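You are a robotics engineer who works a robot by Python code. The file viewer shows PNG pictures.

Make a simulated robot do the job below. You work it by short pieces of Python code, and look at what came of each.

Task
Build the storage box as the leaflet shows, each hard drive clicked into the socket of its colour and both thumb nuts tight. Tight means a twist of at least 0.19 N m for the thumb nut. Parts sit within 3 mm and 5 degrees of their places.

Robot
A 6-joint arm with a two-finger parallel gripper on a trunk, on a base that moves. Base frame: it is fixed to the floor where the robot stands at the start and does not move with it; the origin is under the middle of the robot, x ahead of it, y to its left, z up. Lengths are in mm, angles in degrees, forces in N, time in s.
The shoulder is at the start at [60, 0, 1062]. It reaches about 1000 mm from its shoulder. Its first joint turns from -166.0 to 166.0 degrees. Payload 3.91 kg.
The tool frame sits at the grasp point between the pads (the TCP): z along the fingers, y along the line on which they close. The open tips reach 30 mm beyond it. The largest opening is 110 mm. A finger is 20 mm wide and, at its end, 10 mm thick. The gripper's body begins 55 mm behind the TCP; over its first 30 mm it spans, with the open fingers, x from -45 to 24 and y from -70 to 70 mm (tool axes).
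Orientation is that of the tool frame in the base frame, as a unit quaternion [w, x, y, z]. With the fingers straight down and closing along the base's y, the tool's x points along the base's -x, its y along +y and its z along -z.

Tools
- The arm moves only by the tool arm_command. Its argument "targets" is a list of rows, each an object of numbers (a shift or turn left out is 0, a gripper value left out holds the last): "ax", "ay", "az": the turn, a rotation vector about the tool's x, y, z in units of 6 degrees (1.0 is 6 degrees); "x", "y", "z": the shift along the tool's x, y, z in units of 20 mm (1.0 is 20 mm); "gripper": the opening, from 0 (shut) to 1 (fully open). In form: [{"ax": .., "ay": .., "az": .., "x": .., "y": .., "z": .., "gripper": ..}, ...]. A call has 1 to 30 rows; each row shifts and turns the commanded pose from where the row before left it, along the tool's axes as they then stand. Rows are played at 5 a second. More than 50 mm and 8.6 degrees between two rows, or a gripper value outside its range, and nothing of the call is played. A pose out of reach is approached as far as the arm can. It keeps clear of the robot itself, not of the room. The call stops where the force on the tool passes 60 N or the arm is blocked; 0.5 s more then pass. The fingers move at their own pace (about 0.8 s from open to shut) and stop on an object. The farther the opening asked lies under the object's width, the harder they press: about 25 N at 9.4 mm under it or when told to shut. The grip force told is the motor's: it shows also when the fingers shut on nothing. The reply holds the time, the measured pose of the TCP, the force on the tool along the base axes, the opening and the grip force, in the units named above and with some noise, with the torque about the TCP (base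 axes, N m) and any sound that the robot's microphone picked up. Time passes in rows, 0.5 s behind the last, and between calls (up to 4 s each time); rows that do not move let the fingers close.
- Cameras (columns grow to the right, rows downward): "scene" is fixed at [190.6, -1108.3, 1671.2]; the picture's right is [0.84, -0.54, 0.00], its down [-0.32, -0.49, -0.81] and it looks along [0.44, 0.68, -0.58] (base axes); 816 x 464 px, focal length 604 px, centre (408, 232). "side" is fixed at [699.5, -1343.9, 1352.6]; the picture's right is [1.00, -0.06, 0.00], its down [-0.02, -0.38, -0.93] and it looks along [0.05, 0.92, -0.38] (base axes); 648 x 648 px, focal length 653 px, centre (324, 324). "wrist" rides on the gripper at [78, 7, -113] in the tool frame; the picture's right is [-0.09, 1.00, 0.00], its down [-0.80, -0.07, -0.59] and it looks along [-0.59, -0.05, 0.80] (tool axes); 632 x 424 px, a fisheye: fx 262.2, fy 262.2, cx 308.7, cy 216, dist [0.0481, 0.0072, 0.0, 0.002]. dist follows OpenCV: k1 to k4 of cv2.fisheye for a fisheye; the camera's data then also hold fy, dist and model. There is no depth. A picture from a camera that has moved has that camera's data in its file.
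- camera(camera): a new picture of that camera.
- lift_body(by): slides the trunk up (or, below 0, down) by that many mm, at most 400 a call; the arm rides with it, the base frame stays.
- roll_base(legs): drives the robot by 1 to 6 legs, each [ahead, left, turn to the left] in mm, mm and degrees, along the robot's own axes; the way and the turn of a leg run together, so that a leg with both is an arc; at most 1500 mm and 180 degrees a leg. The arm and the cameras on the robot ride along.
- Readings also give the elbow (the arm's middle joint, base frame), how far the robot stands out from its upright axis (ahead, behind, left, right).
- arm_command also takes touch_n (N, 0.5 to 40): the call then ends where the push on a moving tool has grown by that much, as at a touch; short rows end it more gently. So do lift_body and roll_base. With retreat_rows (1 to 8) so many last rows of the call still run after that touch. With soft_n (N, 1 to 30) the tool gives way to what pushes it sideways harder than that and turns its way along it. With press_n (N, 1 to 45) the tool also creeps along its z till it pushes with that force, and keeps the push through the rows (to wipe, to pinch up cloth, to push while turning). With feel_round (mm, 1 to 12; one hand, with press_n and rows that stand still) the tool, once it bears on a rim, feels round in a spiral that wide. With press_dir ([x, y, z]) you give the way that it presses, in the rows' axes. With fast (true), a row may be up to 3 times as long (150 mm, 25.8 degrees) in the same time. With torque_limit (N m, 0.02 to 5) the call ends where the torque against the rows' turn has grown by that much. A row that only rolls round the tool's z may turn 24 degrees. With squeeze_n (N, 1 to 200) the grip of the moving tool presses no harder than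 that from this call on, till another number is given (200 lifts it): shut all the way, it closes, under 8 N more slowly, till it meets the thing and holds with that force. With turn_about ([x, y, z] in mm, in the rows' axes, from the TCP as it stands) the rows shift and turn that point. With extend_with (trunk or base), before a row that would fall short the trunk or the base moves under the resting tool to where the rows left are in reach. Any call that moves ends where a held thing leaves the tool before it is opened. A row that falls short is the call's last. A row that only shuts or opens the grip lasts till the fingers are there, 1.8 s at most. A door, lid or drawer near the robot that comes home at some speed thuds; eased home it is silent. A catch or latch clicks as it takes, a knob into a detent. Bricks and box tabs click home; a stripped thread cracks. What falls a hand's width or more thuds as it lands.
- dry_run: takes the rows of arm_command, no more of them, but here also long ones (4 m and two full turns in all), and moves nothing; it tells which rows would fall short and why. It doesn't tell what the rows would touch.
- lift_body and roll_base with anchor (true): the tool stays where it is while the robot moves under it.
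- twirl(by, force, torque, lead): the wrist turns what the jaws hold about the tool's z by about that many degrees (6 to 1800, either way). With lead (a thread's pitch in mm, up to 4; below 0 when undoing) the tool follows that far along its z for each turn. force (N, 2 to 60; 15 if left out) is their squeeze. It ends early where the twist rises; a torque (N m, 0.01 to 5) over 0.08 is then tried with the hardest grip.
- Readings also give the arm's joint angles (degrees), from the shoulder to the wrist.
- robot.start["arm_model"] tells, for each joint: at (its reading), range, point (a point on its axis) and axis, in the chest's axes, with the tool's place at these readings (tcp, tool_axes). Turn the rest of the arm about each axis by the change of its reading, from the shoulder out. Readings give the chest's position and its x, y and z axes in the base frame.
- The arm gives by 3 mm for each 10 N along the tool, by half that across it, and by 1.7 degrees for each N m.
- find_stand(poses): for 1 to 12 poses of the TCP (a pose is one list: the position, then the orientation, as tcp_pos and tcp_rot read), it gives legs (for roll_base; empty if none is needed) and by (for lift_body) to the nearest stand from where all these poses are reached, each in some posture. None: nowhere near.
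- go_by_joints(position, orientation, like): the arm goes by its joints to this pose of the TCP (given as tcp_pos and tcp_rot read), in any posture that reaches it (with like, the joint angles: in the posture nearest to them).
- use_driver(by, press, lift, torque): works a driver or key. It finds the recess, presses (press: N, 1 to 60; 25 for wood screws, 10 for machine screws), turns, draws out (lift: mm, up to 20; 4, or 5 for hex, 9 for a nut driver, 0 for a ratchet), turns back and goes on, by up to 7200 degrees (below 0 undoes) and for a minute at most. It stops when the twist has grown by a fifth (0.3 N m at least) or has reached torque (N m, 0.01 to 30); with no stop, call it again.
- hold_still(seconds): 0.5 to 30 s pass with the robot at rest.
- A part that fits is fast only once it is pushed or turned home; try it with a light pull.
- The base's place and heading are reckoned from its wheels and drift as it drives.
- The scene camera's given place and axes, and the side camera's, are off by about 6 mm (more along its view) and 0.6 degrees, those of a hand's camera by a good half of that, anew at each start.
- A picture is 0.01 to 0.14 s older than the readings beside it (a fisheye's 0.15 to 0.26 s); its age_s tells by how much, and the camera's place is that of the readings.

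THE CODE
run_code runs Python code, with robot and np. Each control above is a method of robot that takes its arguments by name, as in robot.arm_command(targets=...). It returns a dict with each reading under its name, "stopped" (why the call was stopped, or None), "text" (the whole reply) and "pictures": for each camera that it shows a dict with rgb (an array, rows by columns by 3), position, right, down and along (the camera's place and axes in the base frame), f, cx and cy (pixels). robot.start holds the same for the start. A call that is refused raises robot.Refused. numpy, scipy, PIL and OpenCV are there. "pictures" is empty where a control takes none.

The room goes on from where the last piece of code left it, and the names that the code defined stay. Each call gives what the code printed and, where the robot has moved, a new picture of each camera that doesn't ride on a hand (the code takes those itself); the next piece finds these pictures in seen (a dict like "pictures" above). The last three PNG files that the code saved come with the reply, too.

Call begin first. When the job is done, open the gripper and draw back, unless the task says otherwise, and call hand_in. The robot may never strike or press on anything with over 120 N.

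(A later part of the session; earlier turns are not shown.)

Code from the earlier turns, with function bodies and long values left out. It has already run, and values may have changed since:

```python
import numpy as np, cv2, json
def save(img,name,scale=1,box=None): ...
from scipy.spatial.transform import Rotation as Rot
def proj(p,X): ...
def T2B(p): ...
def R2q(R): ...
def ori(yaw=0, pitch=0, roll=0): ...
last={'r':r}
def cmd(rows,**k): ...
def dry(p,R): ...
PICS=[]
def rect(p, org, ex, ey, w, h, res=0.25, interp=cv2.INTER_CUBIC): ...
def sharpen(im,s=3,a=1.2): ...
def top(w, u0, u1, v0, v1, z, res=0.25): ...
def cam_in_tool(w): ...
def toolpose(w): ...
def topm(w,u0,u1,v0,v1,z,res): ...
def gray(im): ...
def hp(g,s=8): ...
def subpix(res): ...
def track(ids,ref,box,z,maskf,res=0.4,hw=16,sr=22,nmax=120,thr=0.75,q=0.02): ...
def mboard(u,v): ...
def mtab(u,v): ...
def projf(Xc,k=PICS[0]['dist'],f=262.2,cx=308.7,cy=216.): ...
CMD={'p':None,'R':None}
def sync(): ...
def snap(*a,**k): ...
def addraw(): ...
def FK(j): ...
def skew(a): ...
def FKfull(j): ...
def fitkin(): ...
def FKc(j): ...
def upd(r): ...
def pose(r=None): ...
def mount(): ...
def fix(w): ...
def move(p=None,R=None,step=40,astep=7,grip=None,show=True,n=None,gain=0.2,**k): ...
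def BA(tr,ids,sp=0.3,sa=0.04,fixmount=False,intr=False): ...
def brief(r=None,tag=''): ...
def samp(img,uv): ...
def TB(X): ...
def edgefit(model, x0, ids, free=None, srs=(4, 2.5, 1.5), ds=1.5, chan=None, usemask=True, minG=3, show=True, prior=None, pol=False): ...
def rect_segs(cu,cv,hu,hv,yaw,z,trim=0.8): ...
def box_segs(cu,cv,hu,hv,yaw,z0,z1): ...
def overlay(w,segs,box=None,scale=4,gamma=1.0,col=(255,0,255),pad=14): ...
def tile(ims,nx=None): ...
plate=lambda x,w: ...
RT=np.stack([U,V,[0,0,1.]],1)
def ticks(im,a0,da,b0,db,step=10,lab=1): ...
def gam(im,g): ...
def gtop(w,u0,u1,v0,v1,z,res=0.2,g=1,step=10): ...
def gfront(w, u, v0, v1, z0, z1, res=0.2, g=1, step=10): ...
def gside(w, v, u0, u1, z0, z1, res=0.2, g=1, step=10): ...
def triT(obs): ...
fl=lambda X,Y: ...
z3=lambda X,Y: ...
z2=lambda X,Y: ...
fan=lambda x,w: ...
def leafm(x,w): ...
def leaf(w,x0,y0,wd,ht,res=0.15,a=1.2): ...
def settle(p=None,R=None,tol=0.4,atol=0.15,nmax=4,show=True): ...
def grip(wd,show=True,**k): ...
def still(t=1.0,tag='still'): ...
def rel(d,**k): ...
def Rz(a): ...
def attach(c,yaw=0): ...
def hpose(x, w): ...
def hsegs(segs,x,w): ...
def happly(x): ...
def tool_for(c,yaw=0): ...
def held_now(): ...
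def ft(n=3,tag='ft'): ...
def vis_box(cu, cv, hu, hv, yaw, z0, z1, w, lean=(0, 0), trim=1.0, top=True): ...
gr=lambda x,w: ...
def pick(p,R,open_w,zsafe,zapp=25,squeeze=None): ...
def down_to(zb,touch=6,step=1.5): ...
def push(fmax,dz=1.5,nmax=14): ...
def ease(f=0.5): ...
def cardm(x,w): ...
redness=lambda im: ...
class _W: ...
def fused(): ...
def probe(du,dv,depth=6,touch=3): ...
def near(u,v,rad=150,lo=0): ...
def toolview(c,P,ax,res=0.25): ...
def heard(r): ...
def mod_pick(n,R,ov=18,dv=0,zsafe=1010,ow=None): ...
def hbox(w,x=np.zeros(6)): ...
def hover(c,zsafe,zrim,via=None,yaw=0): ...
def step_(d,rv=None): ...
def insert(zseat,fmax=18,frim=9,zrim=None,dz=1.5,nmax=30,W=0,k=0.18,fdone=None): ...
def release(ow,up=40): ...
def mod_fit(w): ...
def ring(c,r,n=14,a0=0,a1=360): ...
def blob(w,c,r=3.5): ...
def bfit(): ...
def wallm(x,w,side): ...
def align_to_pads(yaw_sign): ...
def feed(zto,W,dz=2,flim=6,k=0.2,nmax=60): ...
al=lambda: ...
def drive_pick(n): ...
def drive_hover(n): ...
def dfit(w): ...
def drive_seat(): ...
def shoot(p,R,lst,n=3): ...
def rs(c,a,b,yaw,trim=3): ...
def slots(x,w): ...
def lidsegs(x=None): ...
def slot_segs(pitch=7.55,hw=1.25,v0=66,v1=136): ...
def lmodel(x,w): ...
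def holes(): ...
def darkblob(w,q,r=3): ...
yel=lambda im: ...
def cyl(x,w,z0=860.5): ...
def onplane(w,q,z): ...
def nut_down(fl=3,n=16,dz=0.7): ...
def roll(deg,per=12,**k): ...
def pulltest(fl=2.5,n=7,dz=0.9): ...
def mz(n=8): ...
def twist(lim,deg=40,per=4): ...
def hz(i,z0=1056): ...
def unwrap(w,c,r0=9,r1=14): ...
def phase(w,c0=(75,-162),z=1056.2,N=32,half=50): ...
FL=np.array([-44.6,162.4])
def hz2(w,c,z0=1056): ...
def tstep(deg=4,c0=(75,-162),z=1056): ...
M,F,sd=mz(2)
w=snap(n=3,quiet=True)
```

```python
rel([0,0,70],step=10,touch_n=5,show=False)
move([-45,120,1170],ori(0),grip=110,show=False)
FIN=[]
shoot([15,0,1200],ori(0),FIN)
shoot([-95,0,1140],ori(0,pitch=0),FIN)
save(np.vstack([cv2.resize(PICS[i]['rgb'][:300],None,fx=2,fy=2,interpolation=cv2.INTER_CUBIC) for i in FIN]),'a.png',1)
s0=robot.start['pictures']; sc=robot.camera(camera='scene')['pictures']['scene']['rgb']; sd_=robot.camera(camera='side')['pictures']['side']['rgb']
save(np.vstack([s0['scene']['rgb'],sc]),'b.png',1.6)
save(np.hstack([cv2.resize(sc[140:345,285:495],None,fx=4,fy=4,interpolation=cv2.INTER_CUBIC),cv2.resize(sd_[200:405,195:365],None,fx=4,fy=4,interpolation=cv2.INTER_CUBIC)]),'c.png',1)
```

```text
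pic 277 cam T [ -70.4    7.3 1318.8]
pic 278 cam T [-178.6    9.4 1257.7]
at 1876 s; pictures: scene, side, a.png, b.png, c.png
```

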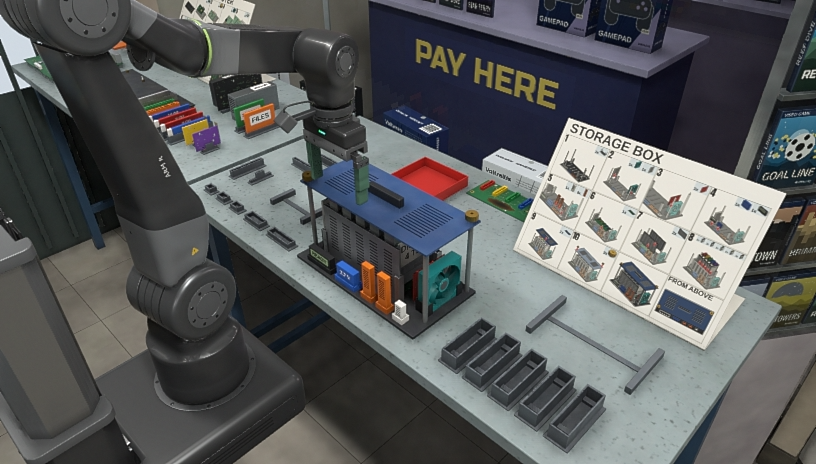

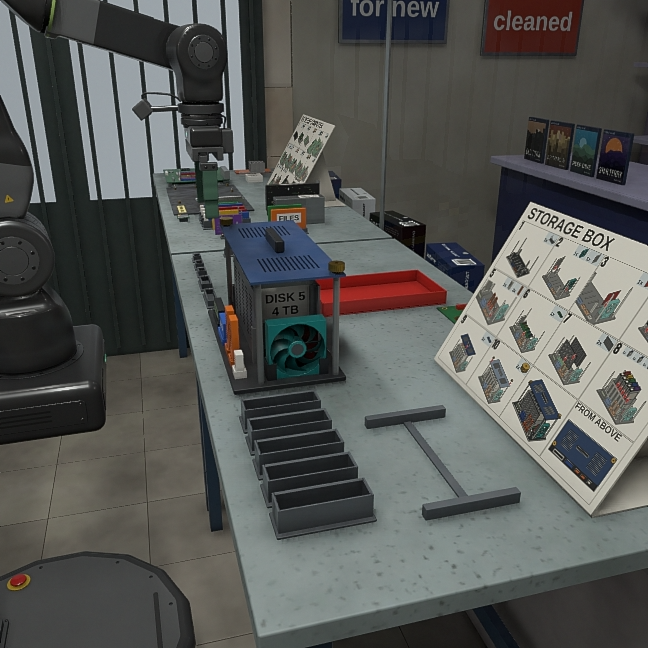

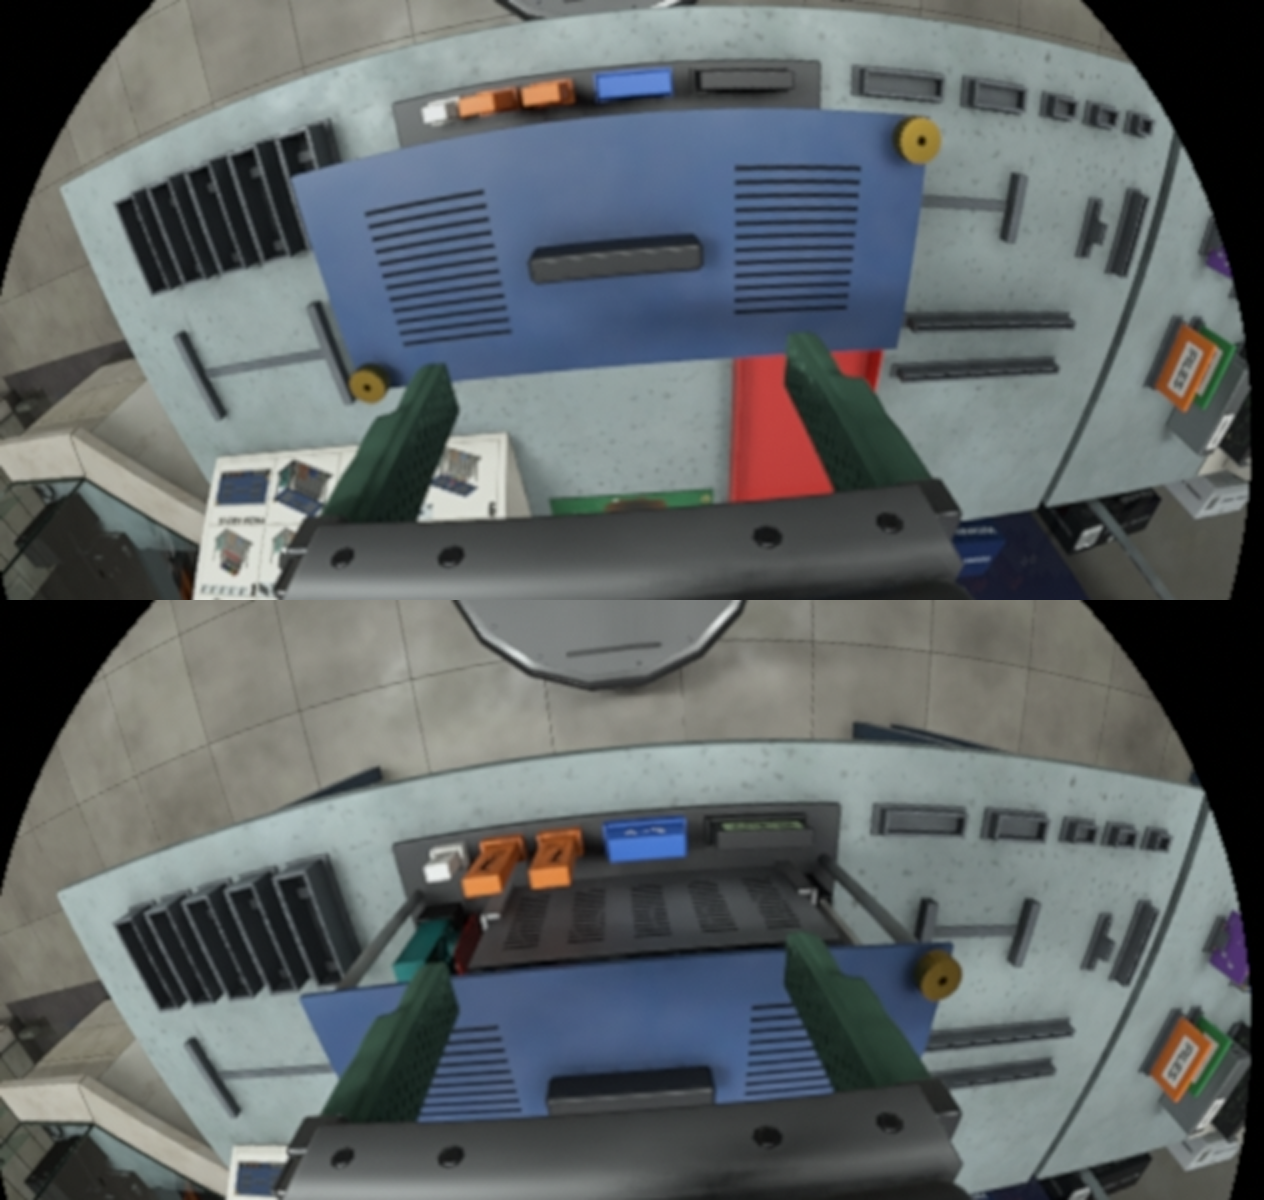

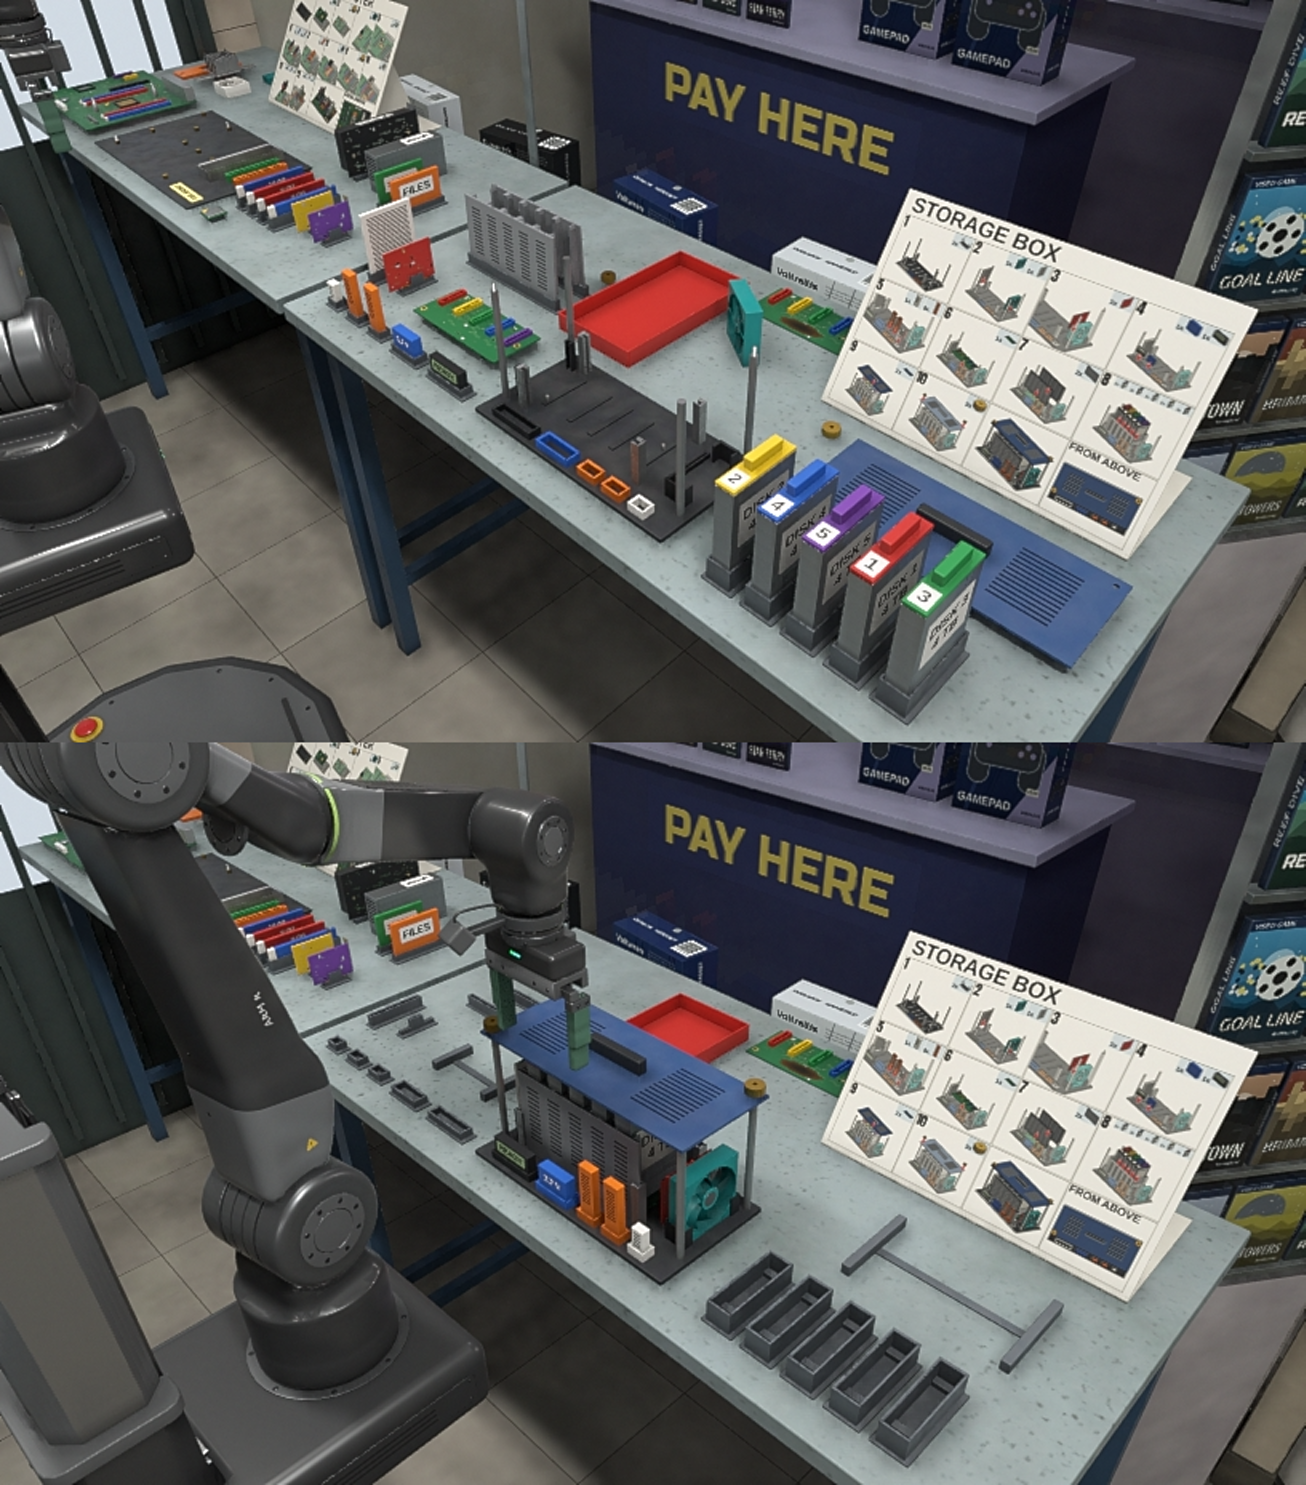

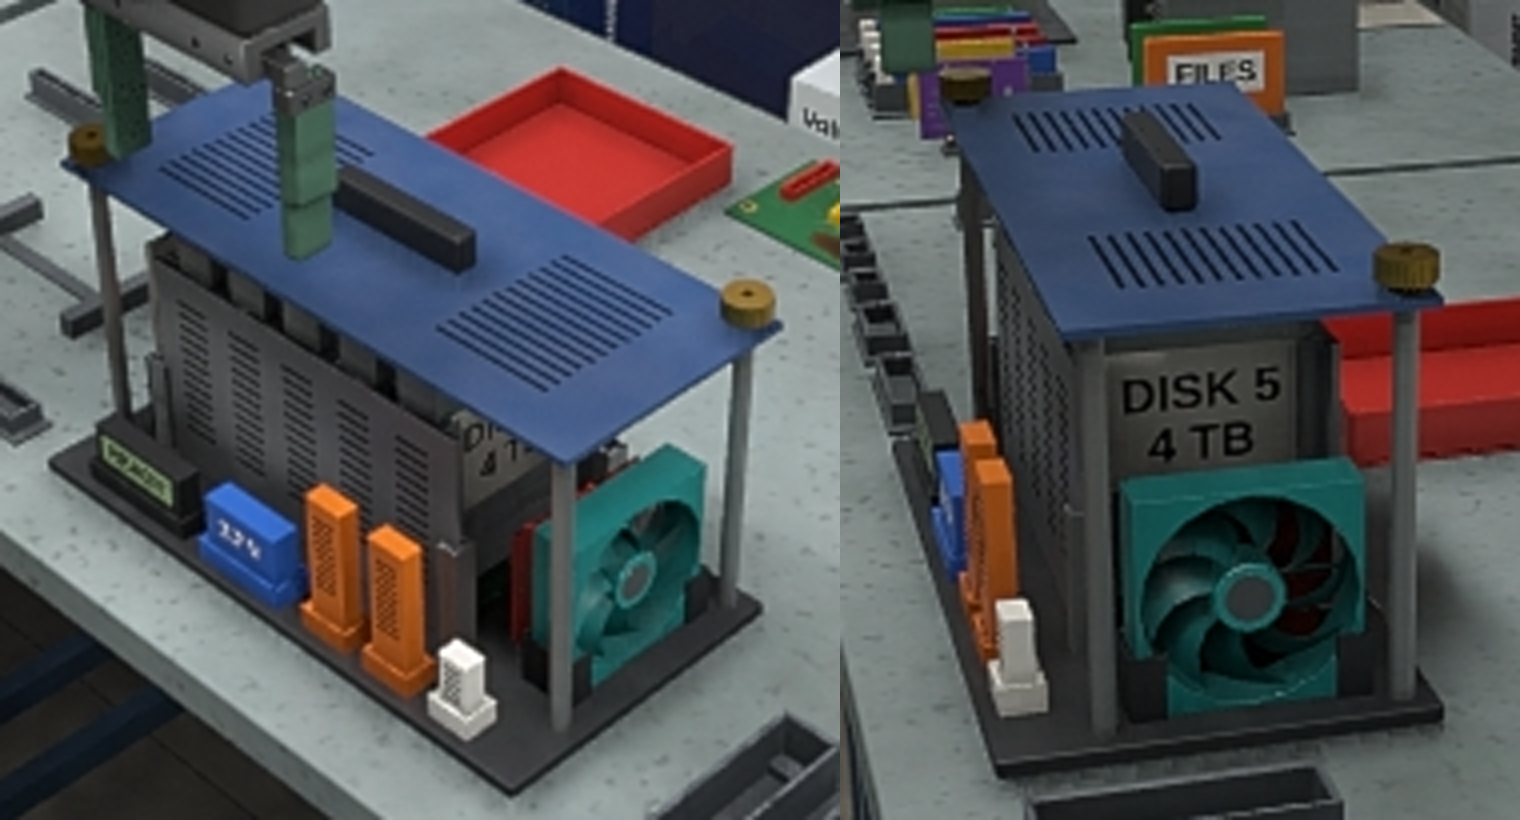

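```python
xL=edgefit(lambda x,w:rs(x[:3],72.2,175.1,x[3],trim=28),[15,0.2,1041.8,0],[277],srs=(2,1.5),ds=2); print('lid',xL)
for nm,c,ids,sg in [('RR',(75,-162),[241,242,245,256,257],(1,-1)),('FL',(-44.7,162.4),[265,266,267,268,275,276],(-1,1))]:
    obs=[]
    for i in ids:
        w=PICS[i]; q=proj(w,T2B([c[0],c[1],1056])); d=darkblob(w,q,4); d=darkblob(w,d,4); obs.append((i,*d))
    X,e=triT(obs); print(nm,'nut top',X,np.abs(e).max())
    def sl(x,w):
        out=[]
        for k in range(6,12):
            u=sg[0]*(k-5.5)*7.5+x[0]
            for dd in (-1,1): out.append(([u+dd*1.3,x[1]+sg[1]*100,x[2]],[u+dd*1.3,x[1]+sg[1]*133,x[2]]))
        return out
    edgefit(sl,[15,0.2,1041.8],ids,free=[0,2],srs=(1.2,1),ds=1.5)
move([-120,0,1230],ori(0),show=True)
print(still())
```

```text
fit [  14.37    0.17 1040.28   -0.02] n 341 med 0.16
lid [  14.37    0.17 1040.28   -0.02]
RR nut top [  74.9 -161.9 1056.4] 1.0
fit [  14.39    0.2  1042.5 ] n 496 med 0.22
FL nut top [ -44.7  162.4 1056.5] 1.3
fit [  15.04    0.2  1041.32] n 559 med 0.33
 t=1877 p [-120.3    0.1 1228.5] ypr [0.  0.1 0. ] F [-0.6 -0.3  0.3] M [-0.03  0.02  0.03] w 109.3 gf 0.1 
still t=1878 p [-120.3    0.1 1228.5] ypr [0.  0.1 0. ] F [-0.1  0.2  0.2] M [ 0.01 -0.01 -0.02] w 109.3 gf 0.0 
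[-0.14  0.24  0.17]
at 1878 s; pictures: scene, side
```

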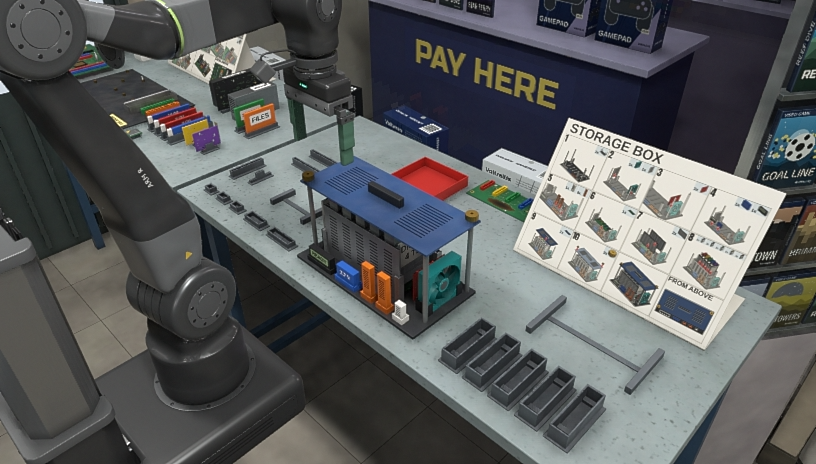

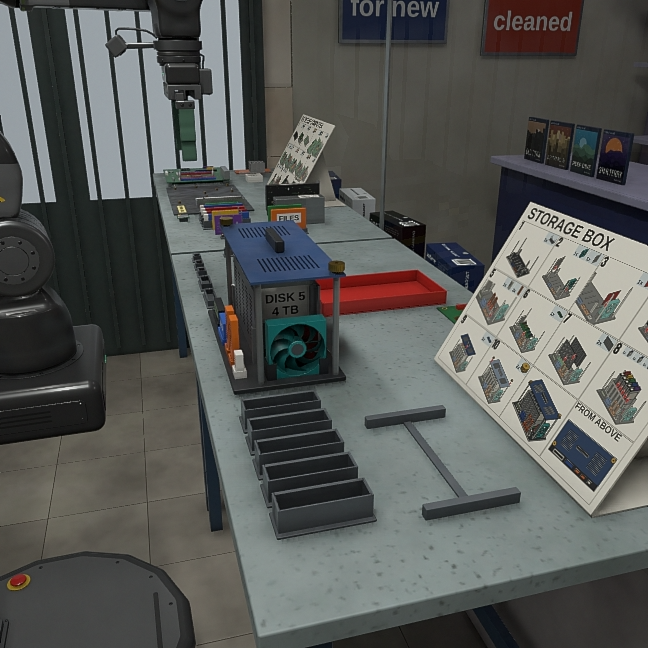

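Request:
hand_in()

```text
Handed in.
```

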